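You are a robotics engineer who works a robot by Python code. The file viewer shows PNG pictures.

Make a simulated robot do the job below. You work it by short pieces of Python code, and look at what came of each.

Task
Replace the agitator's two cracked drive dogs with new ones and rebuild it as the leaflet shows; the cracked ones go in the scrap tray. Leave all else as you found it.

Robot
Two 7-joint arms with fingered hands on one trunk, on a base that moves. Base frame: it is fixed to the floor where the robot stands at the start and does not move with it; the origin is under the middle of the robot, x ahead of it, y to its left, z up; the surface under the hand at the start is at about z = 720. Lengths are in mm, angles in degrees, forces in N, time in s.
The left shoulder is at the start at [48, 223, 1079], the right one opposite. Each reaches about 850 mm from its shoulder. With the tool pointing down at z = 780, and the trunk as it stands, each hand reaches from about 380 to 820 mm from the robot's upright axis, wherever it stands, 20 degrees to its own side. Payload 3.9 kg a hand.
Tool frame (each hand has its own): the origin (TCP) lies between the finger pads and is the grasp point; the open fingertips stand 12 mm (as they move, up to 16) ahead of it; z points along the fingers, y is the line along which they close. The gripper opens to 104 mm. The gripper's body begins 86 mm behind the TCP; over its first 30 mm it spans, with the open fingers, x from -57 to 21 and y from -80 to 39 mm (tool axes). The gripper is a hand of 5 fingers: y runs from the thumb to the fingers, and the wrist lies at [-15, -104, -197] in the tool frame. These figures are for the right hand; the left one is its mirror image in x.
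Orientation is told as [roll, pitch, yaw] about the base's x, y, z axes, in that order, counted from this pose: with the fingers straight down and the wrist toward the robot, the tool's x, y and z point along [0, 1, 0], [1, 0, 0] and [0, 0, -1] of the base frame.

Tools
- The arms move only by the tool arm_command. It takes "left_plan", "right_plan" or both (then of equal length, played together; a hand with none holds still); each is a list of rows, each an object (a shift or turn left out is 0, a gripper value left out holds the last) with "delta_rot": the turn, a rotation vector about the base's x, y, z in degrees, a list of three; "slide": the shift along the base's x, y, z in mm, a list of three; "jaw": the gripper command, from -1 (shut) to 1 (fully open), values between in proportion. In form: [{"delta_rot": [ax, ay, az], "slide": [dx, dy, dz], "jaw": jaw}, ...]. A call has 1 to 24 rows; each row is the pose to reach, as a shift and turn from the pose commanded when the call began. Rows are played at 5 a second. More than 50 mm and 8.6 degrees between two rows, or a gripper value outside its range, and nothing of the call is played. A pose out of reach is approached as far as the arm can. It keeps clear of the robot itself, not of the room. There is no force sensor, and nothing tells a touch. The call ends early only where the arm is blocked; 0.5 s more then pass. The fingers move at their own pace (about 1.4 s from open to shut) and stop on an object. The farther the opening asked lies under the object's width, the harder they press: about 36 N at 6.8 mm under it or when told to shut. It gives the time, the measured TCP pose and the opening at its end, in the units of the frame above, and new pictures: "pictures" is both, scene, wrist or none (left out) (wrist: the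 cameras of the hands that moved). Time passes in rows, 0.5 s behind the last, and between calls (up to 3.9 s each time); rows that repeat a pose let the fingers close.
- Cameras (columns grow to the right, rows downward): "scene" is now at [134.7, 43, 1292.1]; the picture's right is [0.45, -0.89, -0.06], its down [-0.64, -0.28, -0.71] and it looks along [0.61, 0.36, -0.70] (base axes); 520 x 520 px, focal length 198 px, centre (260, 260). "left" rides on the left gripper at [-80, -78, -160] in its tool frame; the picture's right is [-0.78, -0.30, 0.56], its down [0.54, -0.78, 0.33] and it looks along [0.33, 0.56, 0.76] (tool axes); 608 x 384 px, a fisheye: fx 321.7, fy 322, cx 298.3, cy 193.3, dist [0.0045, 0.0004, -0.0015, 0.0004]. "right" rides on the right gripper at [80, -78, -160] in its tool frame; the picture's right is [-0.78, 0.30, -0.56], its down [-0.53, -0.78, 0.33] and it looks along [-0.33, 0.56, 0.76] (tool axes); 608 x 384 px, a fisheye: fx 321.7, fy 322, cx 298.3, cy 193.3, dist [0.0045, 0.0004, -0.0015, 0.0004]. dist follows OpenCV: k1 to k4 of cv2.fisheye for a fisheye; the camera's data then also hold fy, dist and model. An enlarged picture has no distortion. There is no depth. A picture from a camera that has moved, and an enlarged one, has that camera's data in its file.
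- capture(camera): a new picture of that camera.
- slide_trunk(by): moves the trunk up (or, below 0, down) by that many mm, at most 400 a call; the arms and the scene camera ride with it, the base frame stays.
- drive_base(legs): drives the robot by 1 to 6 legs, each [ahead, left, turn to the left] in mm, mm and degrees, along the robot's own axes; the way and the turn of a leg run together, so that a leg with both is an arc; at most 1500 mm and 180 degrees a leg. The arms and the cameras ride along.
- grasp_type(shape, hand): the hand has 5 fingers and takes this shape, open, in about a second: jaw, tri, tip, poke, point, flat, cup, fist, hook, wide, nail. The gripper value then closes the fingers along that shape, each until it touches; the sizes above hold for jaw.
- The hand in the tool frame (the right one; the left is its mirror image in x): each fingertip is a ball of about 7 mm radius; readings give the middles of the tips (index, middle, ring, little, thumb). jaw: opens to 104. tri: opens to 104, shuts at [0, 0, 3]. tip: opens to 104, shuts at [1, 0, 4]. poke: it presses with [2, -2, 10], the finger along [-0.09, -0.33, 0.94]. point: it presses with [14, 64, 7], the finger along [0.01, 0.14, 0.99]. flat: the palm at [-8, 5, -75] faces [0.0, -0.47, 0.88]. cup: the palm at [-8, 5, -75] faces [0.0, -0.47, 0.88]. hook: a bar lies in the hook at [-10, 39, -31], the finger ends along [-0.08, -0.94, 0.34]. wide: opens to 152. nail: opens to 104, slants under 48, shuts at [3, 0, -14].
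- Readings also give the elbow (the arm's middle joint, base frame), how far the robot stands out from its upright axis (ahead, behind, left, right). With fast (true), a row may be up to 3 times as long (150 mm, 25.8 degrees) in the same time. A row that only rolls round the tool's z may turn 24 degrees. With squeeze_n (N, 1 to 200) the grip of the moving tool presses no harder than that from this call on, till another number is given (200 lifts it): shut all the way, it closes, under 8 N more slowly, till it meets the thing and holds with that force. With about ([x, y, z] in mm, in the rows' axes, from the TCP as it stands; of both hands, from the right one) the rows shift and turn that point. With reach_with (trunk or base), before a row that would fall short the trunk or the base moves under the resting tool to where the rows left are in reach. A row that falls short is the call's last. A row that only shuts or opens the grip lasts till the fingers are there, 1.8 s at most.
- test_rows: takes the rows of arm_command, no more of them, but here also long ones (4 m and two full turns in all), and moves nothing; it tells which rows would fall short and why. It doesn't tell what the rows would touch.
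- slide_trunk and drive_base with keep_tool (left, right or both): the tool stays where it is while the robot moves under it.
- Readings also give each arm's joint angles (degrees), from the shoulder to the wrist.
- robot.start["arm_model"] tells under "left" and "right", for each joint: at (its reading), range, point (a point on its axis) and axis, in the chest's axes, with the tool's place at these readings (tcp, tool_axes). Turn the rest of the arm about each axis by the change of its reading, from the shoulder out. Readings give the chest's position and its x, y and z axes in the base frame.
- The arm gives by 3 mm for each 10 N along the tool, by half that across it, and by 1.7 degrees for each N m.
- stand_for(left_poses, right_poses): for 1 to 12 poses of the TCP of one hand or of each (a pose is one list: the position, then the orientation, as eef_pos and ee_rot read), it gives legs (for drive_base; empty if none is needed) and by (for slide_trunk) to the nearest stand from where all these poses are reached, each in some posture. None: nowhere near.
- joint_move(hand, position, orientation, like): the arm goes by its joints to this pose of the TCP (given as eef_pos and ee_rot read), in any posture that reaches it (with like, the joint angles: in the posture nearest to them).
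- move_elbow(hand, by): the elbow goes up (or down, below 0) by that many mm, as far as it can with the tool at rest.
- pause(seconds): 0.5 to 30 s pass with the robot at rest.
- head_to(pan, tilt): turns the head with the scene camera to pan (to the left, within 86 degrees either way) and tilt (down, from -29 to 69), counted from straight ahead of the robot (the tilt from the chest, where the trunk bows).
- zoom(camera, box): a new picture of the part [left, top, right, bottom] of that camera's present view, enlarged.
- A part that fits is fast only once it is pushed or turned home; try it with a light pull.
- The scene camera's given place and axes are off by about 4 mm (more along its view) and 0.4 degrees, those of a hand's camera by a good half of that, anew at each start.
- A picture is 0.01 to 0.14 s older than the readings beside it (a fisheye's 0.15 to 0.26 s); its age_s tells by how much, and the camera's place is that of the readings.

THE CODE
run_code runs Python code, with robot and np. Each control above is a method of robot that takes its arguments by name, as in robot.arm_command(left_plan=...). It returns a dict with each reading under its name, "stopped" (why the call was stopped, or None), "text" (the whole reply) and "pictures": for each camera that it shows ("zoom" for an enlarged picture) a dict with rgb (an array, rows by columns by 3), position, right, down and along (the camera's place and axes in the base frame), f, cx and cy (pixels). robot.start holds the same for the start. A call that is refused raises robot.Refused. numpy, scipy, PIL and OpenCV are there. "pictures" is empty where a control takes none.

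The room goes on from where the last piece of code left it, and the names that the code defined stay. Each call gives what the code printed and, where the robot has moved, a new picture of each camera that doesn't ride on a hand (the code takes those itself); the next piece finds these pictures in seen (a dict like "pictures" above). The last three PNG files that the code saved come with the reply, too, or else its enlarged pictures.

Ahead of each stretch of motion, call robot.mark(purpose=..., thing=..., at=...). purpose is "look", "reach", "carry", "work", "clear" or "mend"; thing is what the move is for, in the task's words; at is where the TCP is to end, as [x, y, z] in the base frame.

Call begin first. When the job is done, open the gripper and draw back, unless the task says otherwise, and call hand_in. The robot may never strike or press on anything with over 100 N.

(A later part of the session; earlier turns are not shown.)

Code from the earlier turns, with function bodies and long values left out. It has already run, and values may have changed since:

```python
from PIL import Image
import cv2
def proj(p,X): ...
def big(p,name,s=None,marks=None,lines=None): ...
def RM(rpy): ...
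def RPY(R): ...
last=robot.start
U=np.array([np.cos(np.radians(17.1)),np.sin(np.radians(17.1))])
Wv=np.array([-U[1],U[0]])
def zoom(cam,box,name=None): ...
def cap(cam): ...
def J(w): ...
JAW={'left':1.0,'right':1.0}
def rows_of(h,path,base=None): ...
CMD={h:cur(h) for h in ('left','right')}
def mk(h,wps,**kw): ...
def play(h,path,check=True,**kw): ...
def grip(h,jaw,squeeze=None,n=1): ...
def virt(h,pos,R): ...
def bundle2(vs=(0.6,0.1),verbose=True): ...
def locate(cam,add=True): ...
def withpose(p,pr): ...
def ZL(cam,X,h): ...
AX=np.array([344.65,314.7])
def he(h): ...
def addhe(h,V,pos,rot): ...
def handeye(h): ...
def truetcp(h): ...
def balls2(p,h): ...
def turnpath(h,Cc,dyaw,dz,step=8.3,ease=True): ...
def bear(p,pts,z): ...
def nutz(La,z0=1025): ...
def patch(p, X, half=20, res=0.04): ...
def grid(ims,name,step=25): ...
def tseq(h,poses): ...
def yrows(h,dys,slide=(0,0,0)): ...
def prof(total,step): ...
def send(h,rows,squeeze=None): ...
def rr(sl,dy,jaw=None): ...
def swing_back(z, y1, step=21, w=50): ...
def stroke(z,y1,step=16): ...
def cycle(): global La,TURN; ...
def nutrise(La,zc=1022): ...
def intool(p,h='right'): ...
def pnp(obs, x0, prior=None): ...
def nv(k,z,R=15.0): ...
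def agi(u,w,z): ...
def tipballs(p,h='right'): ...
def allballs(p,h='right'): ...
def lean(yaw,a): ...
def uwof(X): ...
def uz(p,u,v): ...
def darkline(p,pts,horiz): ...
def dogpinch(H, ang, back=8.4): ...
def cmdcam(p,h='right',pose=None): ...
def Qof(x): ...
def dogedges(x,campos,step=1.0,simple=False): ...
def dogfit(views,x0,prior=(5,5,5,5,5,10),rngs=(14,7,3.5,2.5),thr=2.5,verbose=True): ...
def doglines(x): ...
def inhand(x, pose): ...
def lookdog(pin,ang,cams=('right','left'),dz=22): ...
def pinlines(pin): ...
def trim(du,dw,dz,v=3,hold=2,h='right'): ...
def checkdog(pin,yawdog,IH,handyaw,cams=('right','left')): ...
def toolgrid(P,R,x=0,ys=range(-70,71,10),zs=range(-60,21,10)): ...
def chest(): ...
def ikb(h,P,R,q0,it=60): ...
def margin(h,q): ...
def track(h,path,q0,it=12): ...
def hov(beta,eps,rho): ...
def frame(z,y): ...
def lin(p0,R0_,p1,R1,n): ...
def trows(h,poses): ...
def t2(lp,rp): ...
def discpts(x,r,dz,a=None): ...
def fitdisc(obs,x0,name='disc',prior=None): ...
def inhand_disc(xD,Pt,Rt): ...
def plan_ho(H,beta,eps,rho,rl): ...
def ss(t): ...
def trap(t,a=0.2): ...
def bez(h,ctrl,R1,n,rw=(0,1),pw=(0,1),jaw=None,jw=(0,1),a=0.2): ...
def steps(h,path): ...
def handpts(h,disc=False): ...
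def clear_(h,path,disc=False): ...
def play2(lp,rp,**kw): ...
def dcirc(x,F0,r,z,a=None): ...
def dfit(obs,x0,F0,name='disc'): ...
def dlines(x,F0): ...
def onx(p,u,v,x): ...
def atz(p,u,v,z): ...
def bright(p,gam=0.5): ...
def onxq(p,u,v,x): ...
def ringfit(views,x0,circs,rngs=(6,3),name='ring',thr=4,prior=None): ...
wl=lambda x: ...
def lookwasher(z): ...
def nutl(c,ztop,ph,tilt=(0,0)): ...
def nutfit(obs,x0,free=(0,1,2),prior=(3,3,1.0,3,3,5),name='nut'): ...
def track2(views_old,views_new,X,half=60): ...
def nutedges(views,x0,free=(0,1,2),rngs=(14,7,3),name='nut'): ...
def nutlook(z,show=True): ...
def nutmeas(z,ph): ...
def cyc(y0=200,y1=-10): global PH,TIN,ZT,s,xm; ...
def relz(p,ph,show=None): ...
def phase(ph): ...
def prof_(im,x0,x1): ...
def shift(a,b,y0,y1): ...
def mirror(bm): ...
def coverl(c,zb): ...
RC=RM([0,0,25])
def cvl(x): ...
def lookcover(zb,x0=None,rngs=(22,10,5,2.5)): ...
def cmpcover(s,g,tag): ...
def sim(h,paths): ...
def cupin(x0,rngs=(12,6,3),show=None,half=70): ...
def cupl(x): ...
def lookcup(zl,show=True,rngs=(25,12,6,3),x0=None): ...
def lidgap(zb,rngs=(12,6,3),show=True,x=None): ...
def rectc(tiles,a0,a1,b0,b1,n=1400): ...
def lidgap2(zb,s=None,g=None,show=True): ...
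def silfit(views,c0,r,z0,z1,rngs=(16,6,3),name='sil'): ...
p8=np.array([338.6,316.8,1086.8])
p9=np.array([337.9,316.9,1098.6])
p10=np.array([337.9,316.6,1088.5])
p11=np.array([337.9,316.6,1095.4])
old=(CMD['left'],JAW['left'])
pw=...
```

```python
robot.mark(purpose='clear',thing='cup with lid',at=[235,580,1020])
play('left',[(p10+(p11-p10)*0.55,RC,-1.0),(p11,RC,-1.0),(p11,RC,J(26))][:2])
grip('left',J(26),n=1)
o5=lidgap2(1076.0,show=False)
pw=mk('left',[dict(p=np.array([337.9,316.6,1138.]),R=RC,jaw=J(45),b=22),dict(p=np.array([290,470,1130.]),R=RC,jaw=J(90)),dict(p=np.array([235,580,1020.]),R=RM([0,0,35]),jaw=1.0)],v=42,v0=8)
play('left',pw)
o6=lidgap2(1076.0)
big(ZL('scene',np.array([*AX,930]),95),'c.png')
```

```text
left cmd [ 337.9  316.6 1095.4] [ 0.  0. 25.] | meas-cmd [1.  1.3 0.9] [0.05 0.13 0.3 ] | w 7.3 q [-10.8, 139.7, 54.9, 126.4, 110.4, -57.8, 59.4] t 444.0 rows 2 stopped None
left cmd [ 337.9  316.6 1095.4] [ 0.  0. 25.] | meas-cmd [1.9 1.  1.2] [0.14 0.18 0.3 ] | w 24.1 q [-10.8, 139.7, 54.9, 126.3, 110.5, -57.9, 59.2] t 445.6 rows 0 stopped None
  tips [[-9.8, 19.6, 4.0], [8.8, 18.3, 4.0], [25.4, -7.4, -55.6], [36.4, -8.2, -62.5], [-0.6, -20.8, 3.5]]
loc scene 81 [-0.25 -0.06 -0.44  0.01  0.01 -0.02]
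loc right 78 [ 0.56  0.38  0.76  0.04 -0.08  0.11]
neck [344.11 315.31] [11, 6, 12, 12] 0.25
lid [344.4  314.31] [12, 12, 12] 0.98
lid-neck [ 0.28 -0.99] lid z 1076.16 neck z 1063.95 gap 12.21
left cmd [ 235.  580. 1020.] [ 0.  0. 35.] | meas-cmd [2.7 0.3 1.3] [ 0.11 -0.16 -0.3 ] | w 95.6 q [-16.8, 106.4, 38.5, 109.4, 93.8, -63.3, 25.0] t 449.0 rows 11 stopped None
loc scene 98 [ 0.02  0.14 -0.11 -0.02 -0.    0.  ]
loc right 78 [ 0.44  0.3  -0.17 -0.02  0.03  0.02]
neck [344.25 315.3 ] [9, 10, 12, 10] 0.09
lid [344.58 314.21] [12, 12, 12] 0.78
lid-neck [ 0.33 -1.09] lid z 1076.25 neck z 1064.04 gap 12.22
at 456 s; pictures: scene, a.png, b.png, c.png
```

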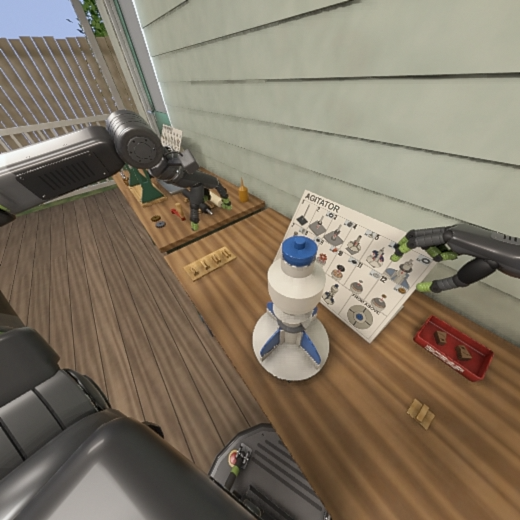

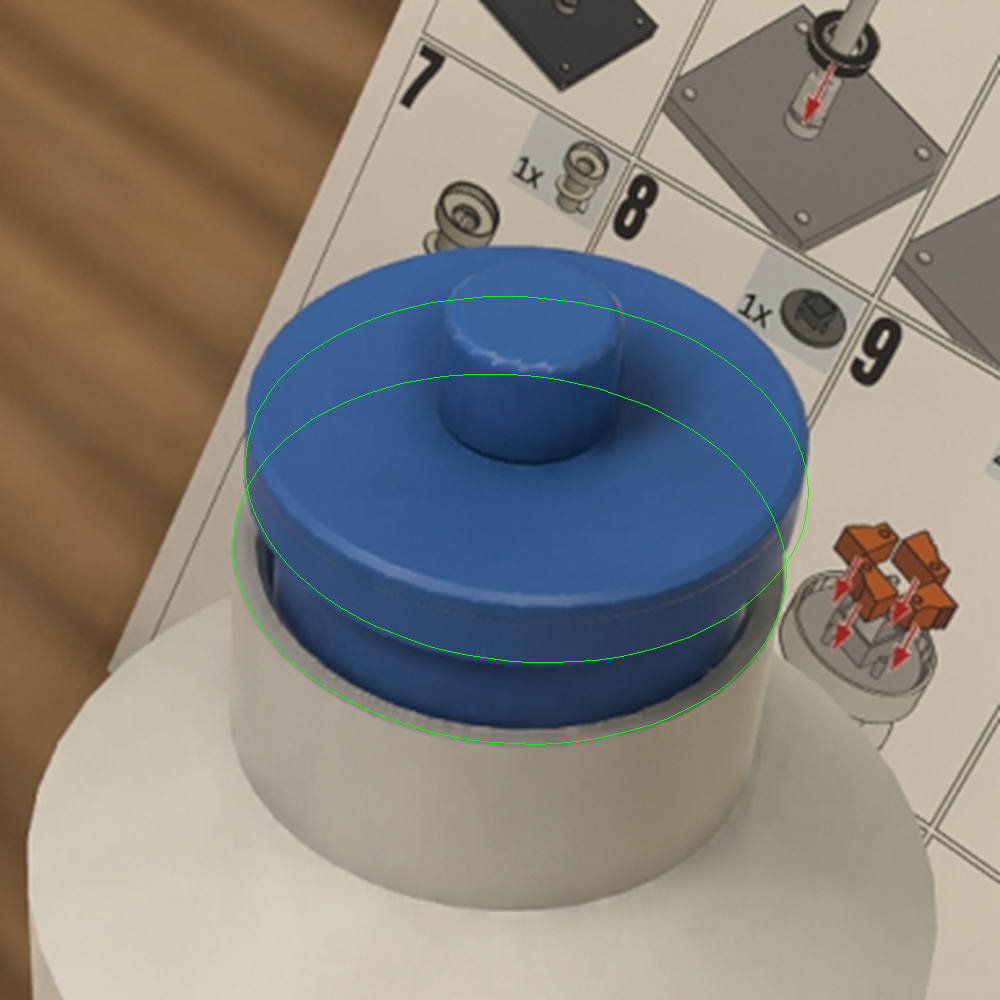

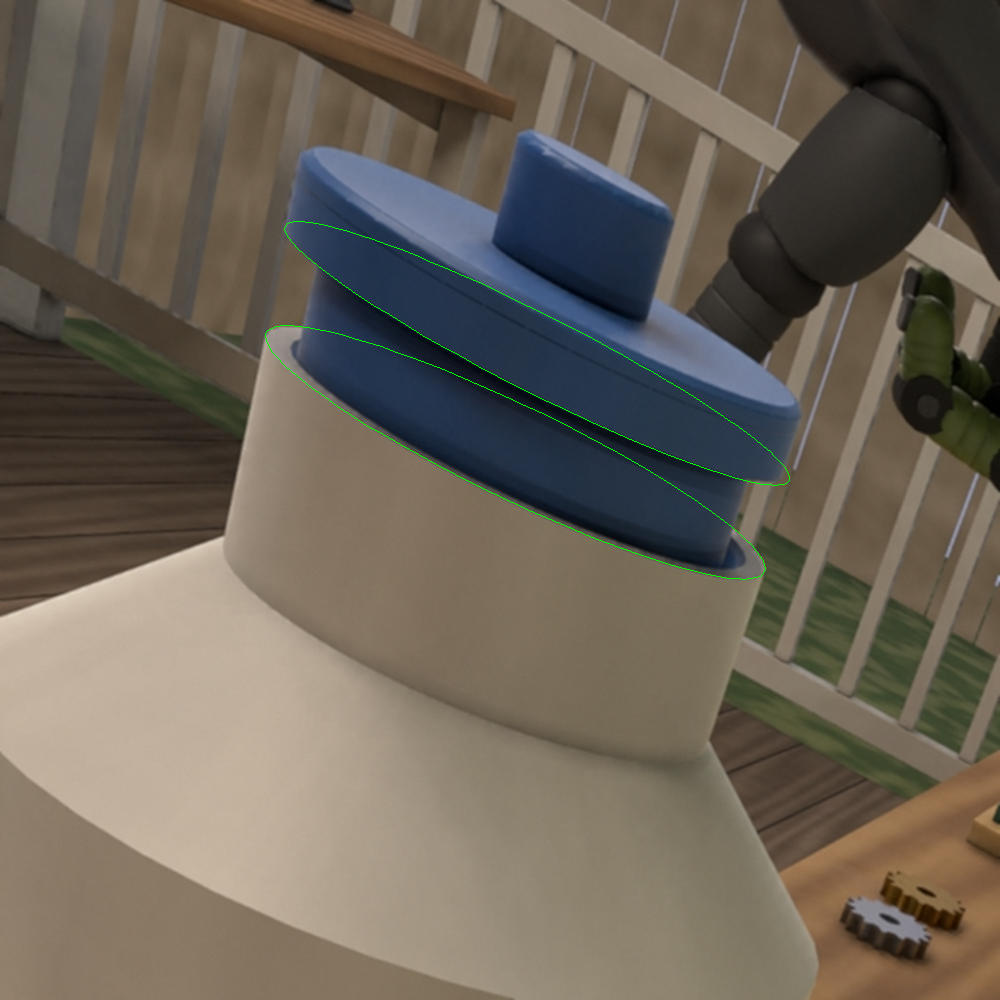

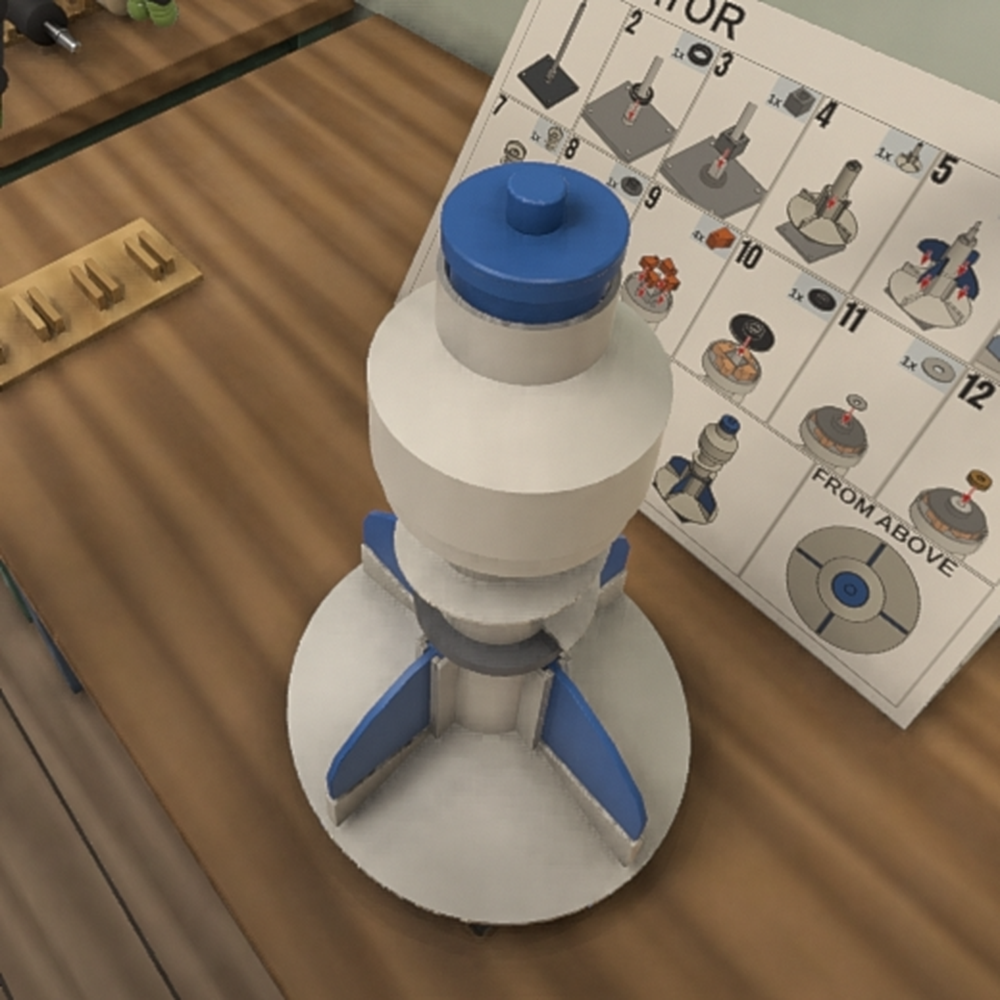

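```python
xc=lookcover(973.5,rngs=(5,3))
pr_=bez('right',[np.array([545,150,1020.]),np.array([520,10,1010.])],RM([0,-8,70]),9,jaw=1.0)
for p,R,j in pr_: print(p.round(0),np.round(RPY(R)),round(j,2))
print(clear_('right',pr_))
print(robot.test_rows(right_plan=rows_of('right',pr_,CMD['right']))['text'][:300])
p=cap('scene');big(p,'c.png')
z=zoom('scene',[400,300,510,410]);big(z,'b.png')
```

```text
cover [344.23 315.4  973.75   0.07  -0.06] n [38, 66, 41, 47, 62, 37] med 0.31
ring bottom [344.19 315.18 956.9   50.  ] n [46, 28] med px 0.25
cover - ring [0.04 0.22] bottom z 973.75
[ 540.  233. 1012.] [ 12. -29. 103.] 0.11
[ 541.  206. 1014.] [ 11. -26.  99.] 0.22
[ 540.  174. 1015.] [ 10. -23.  94.] 0.33
[ 538.  142. 1015.] [  8. -20.  89.] 0.44
[ 535.  109. 1015.] [  7. -17.  85.] 0.56
[ 531.   77. 1014.] [  5. -14.  80.] 0.67
[ 526.   45. 1012.] [  3. -11.  75.] 0.78
[ 522.   19. 1011.] [ 1. -9. 71.] 0.89
[ 520.   10. 1010.] [-0. -8. 70.] 1.0
{'agi': (129, 0, (0, 59, 3)), 'leaf': (111, 0, (-45, 25, -55)), 'table': (251, 0, (0, -59, 3))}
right hand would fall short: row 7, 8, 9 (row 7: joint 4 at its end (1 is at the shoulder); short by 7.0 mm and 1.0 degrees; the last pose is in reach with the trunk moved by -100.0 mm; with reach_with the robot looks for a place from which the rows are in reach)
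right fingertips at the last pose, a
at 462 s; pictures: scene, a.png, c.png, b.png
```

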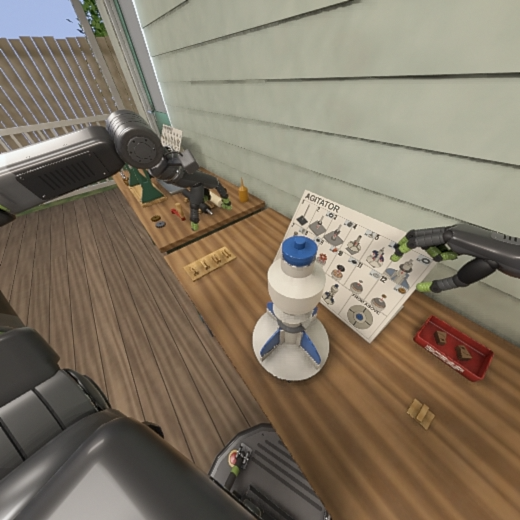

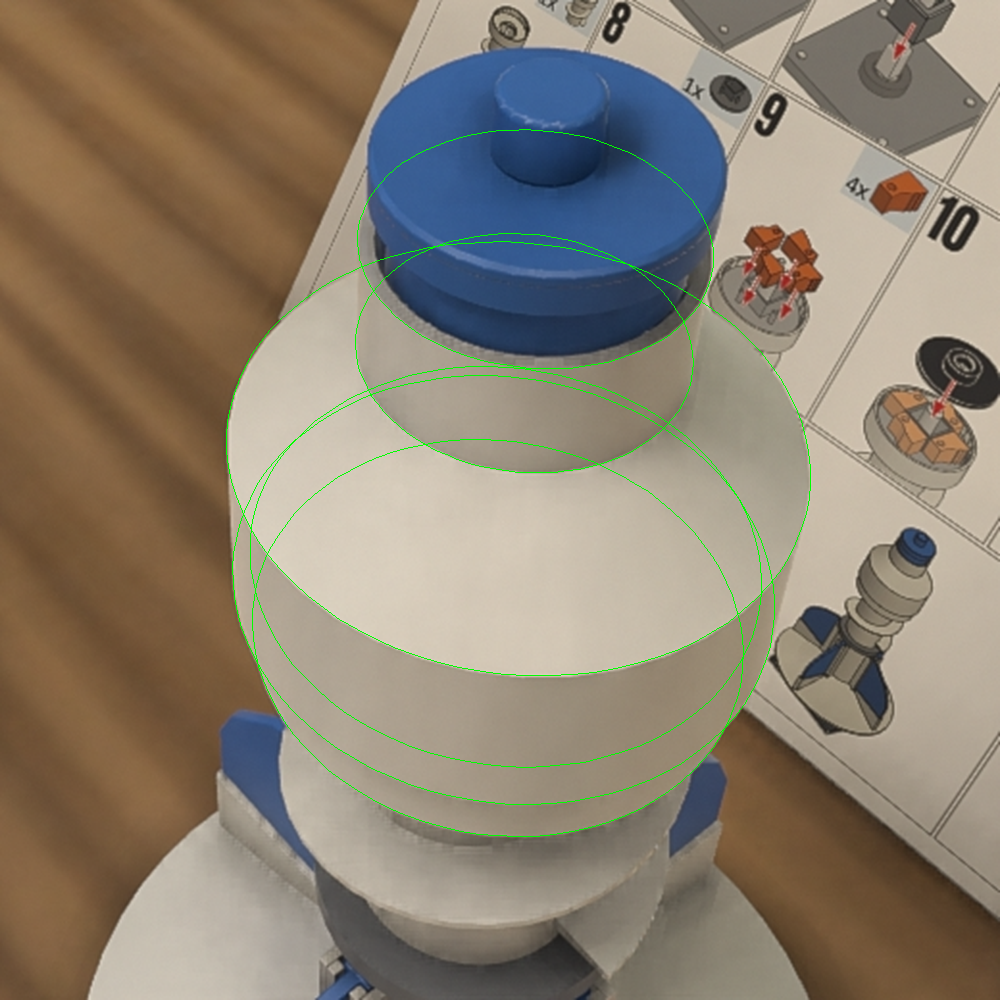

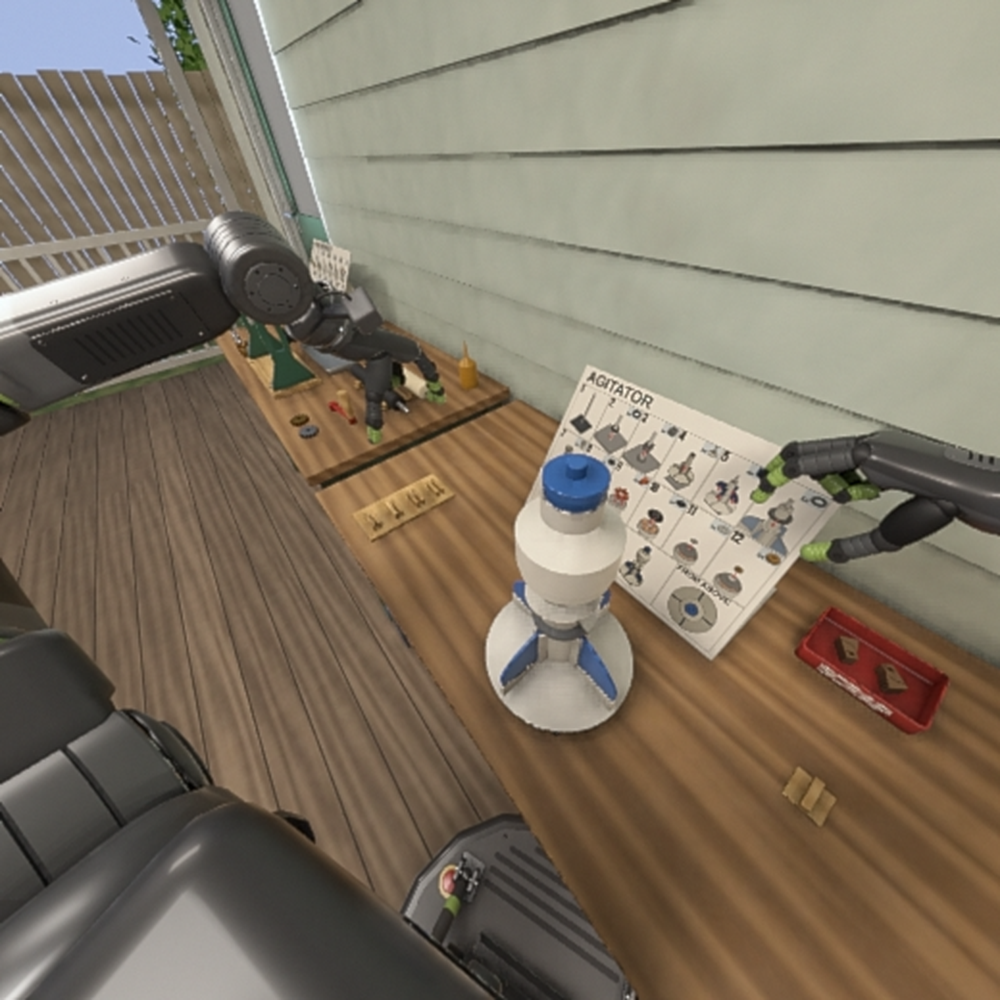

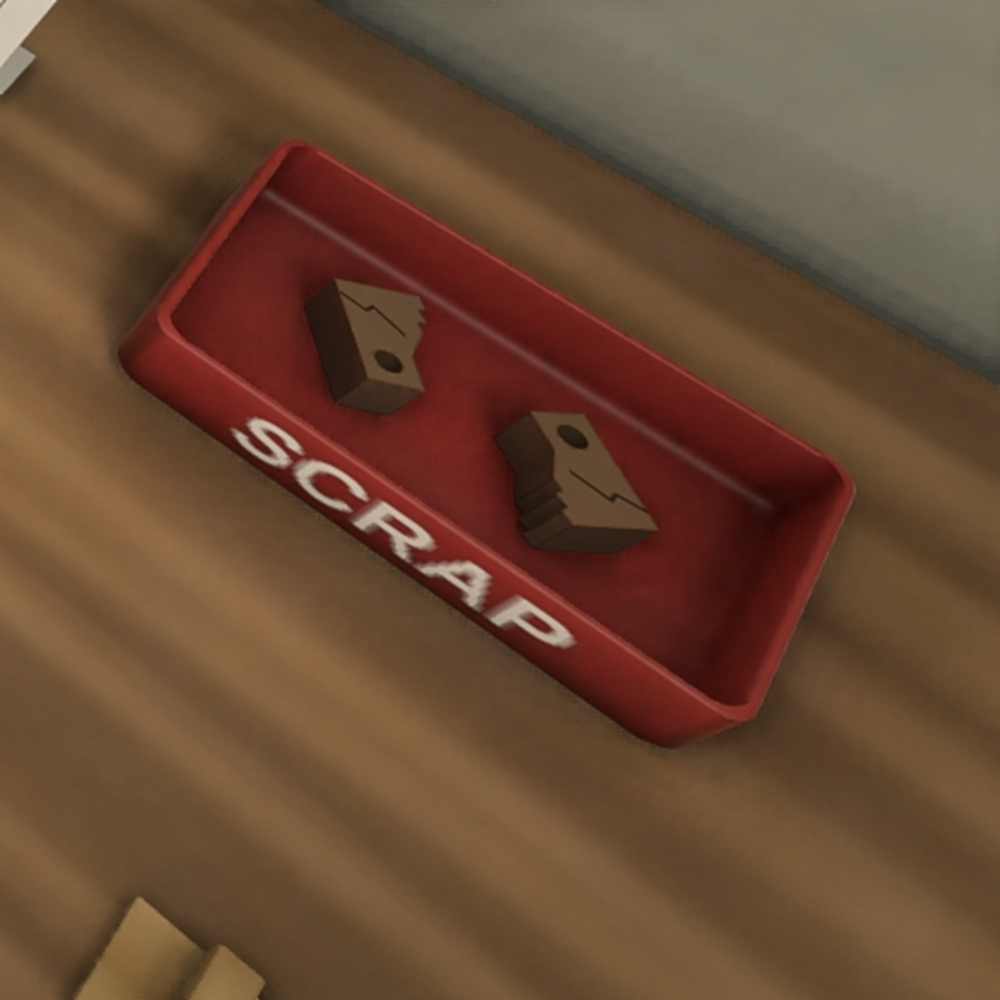

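```python
o7=lidgap2(1076.0,show=False)
done=False
for end,rpy in [((570,70,1000),[4,-14,80]),((575,90,1000),[6,-18,88]),((570,110,1005),[8,-22,94])]:
    pr_=bez('right',[np.array([552,170,1012.]),np.array(end,float)],RM(rpy),8,jaw=1.0)
    t=robot.test_rows(right_plan=rows_of('right',pr_,CMD['right']))['text']
    cl=clear_('right',pr_);umax=max((p+R@np.array(c,float))[:2]@U+r for p,R,_ in pr_ for c,r in handpts('right'))
    print(end,t[:120],cl,'umax',umax)
    if t.startswith('every row') and min(v[0] for v in cl.values())>60 and umax<700:
        robot.mark(purpose='clear',thing='agitator',at=list(end));play('right',pr_);done=True;break
print(done)
big(cap('scene'),'c.png')
```

```text
neck [344.26 315.31] [8, 10, 12, 11] 0.14
lid [344.59 314.23] [12, 12, 12] 0.68
lid-neck [ 0.33 -1.08] lid z 1076.25 neck z 1064.04 gap 12.21
(570, 70, 1000) every row is in reach
right fingertips at the last pose, as now bent (base frame): [[566.0, 104.0, 1005.0], [584.0, 101. {'agi': (129, 0, (0, 59, 3)), 'leaf': (110, 0, (-45, 25, -55)), 'table': (250, 0, (0, -59, 3))} umax 684.7434558628324
right cmd [ 570.   70. 1000.] [  4. -14.  80.] | meas-cmd [-1.8 -2.3  0. ] [ 0.12  0.08 -0.08] | w 97.9 q [112.5, 88.1, -86.3, 135.7, 97.6, -52.1, 13.4] t 467.2 rows 8 stopped None
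True
at 467 s; pictures: scene, c.png
```

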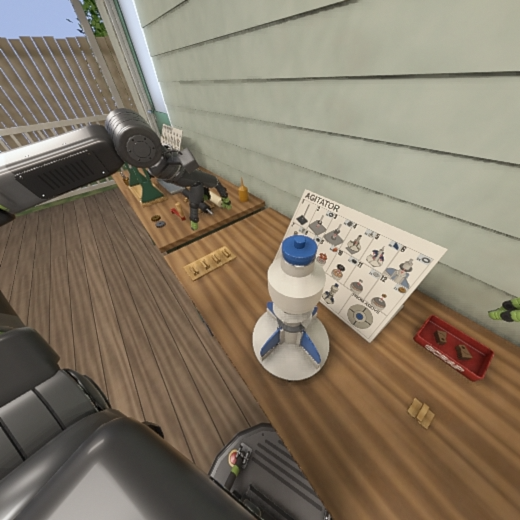

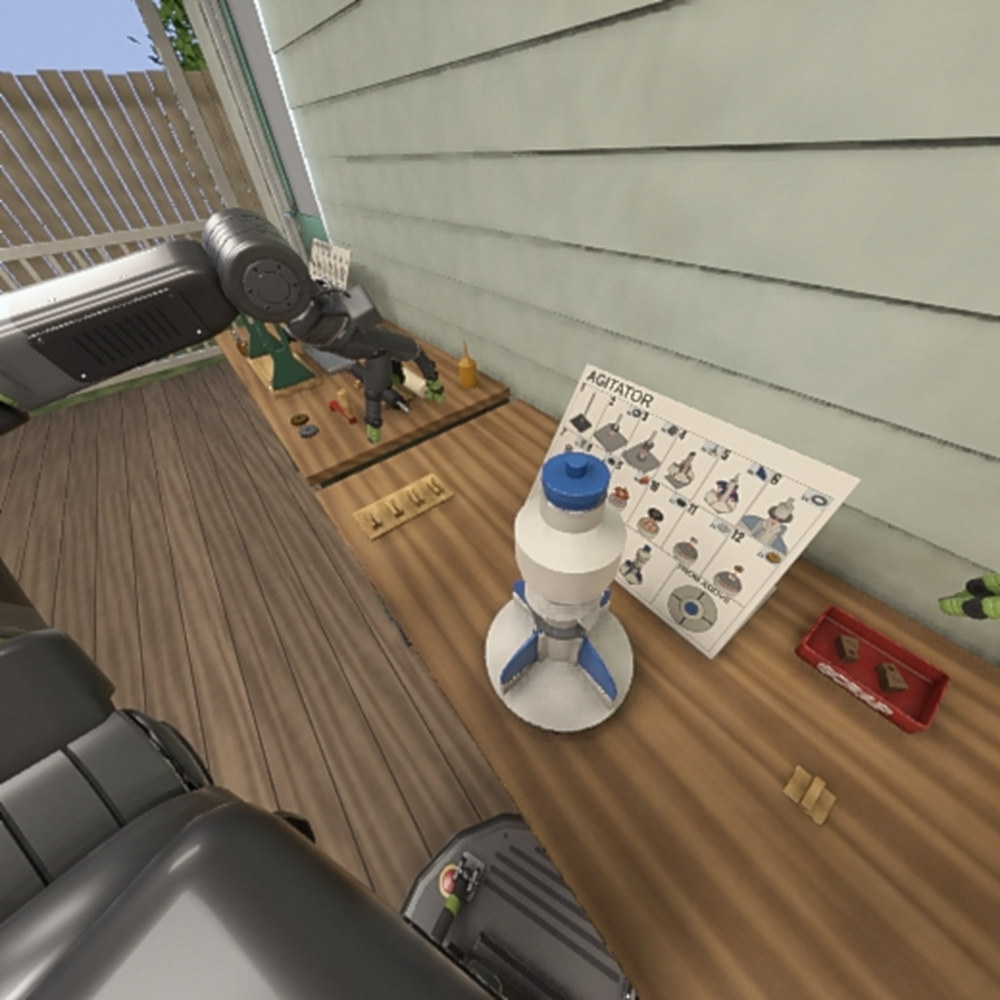

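```python
def top(p):
    u,w=np.meshgrid(np.linspace(850,250,420),np.linspace(900,-450,945),indexing='ij')
    X=np.concatenate([u[...,None]*U+w[...,None]*Wv,np.full(u.shape+(1,),725.)],-1)
    uv=proj(p,X.reshape(-1,3)).reshape(*u.shape,2).astype(np.float32)
    return cv2.remap(p['rgb'],uv[...,0]-.5,uv[...,1]-.5,cv2.INTER_CUBIC)
p0_=dict(robot.start['pictures']['scene']);p0_['cam']='scene'
Image.fromarray(np.vstack([top(p0_),top(cap('scene'))])).save('a.png')
```

```text
at 469 s; pictures: a.png
```

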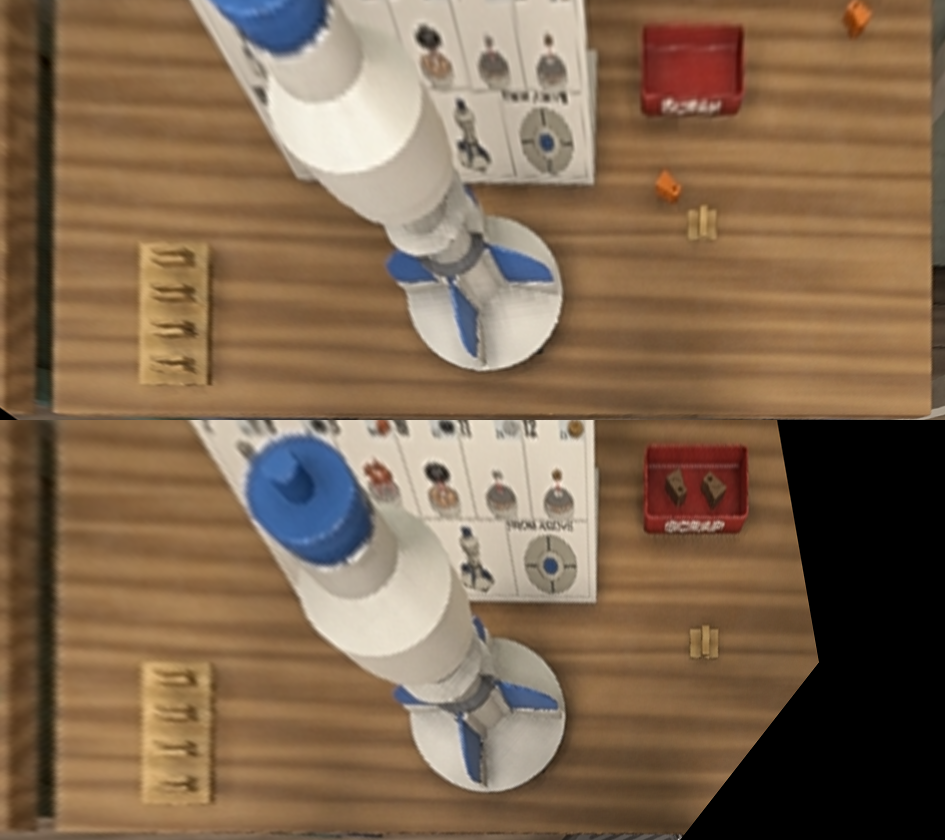

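Request:
hand_in()

```text
Handed in.
```

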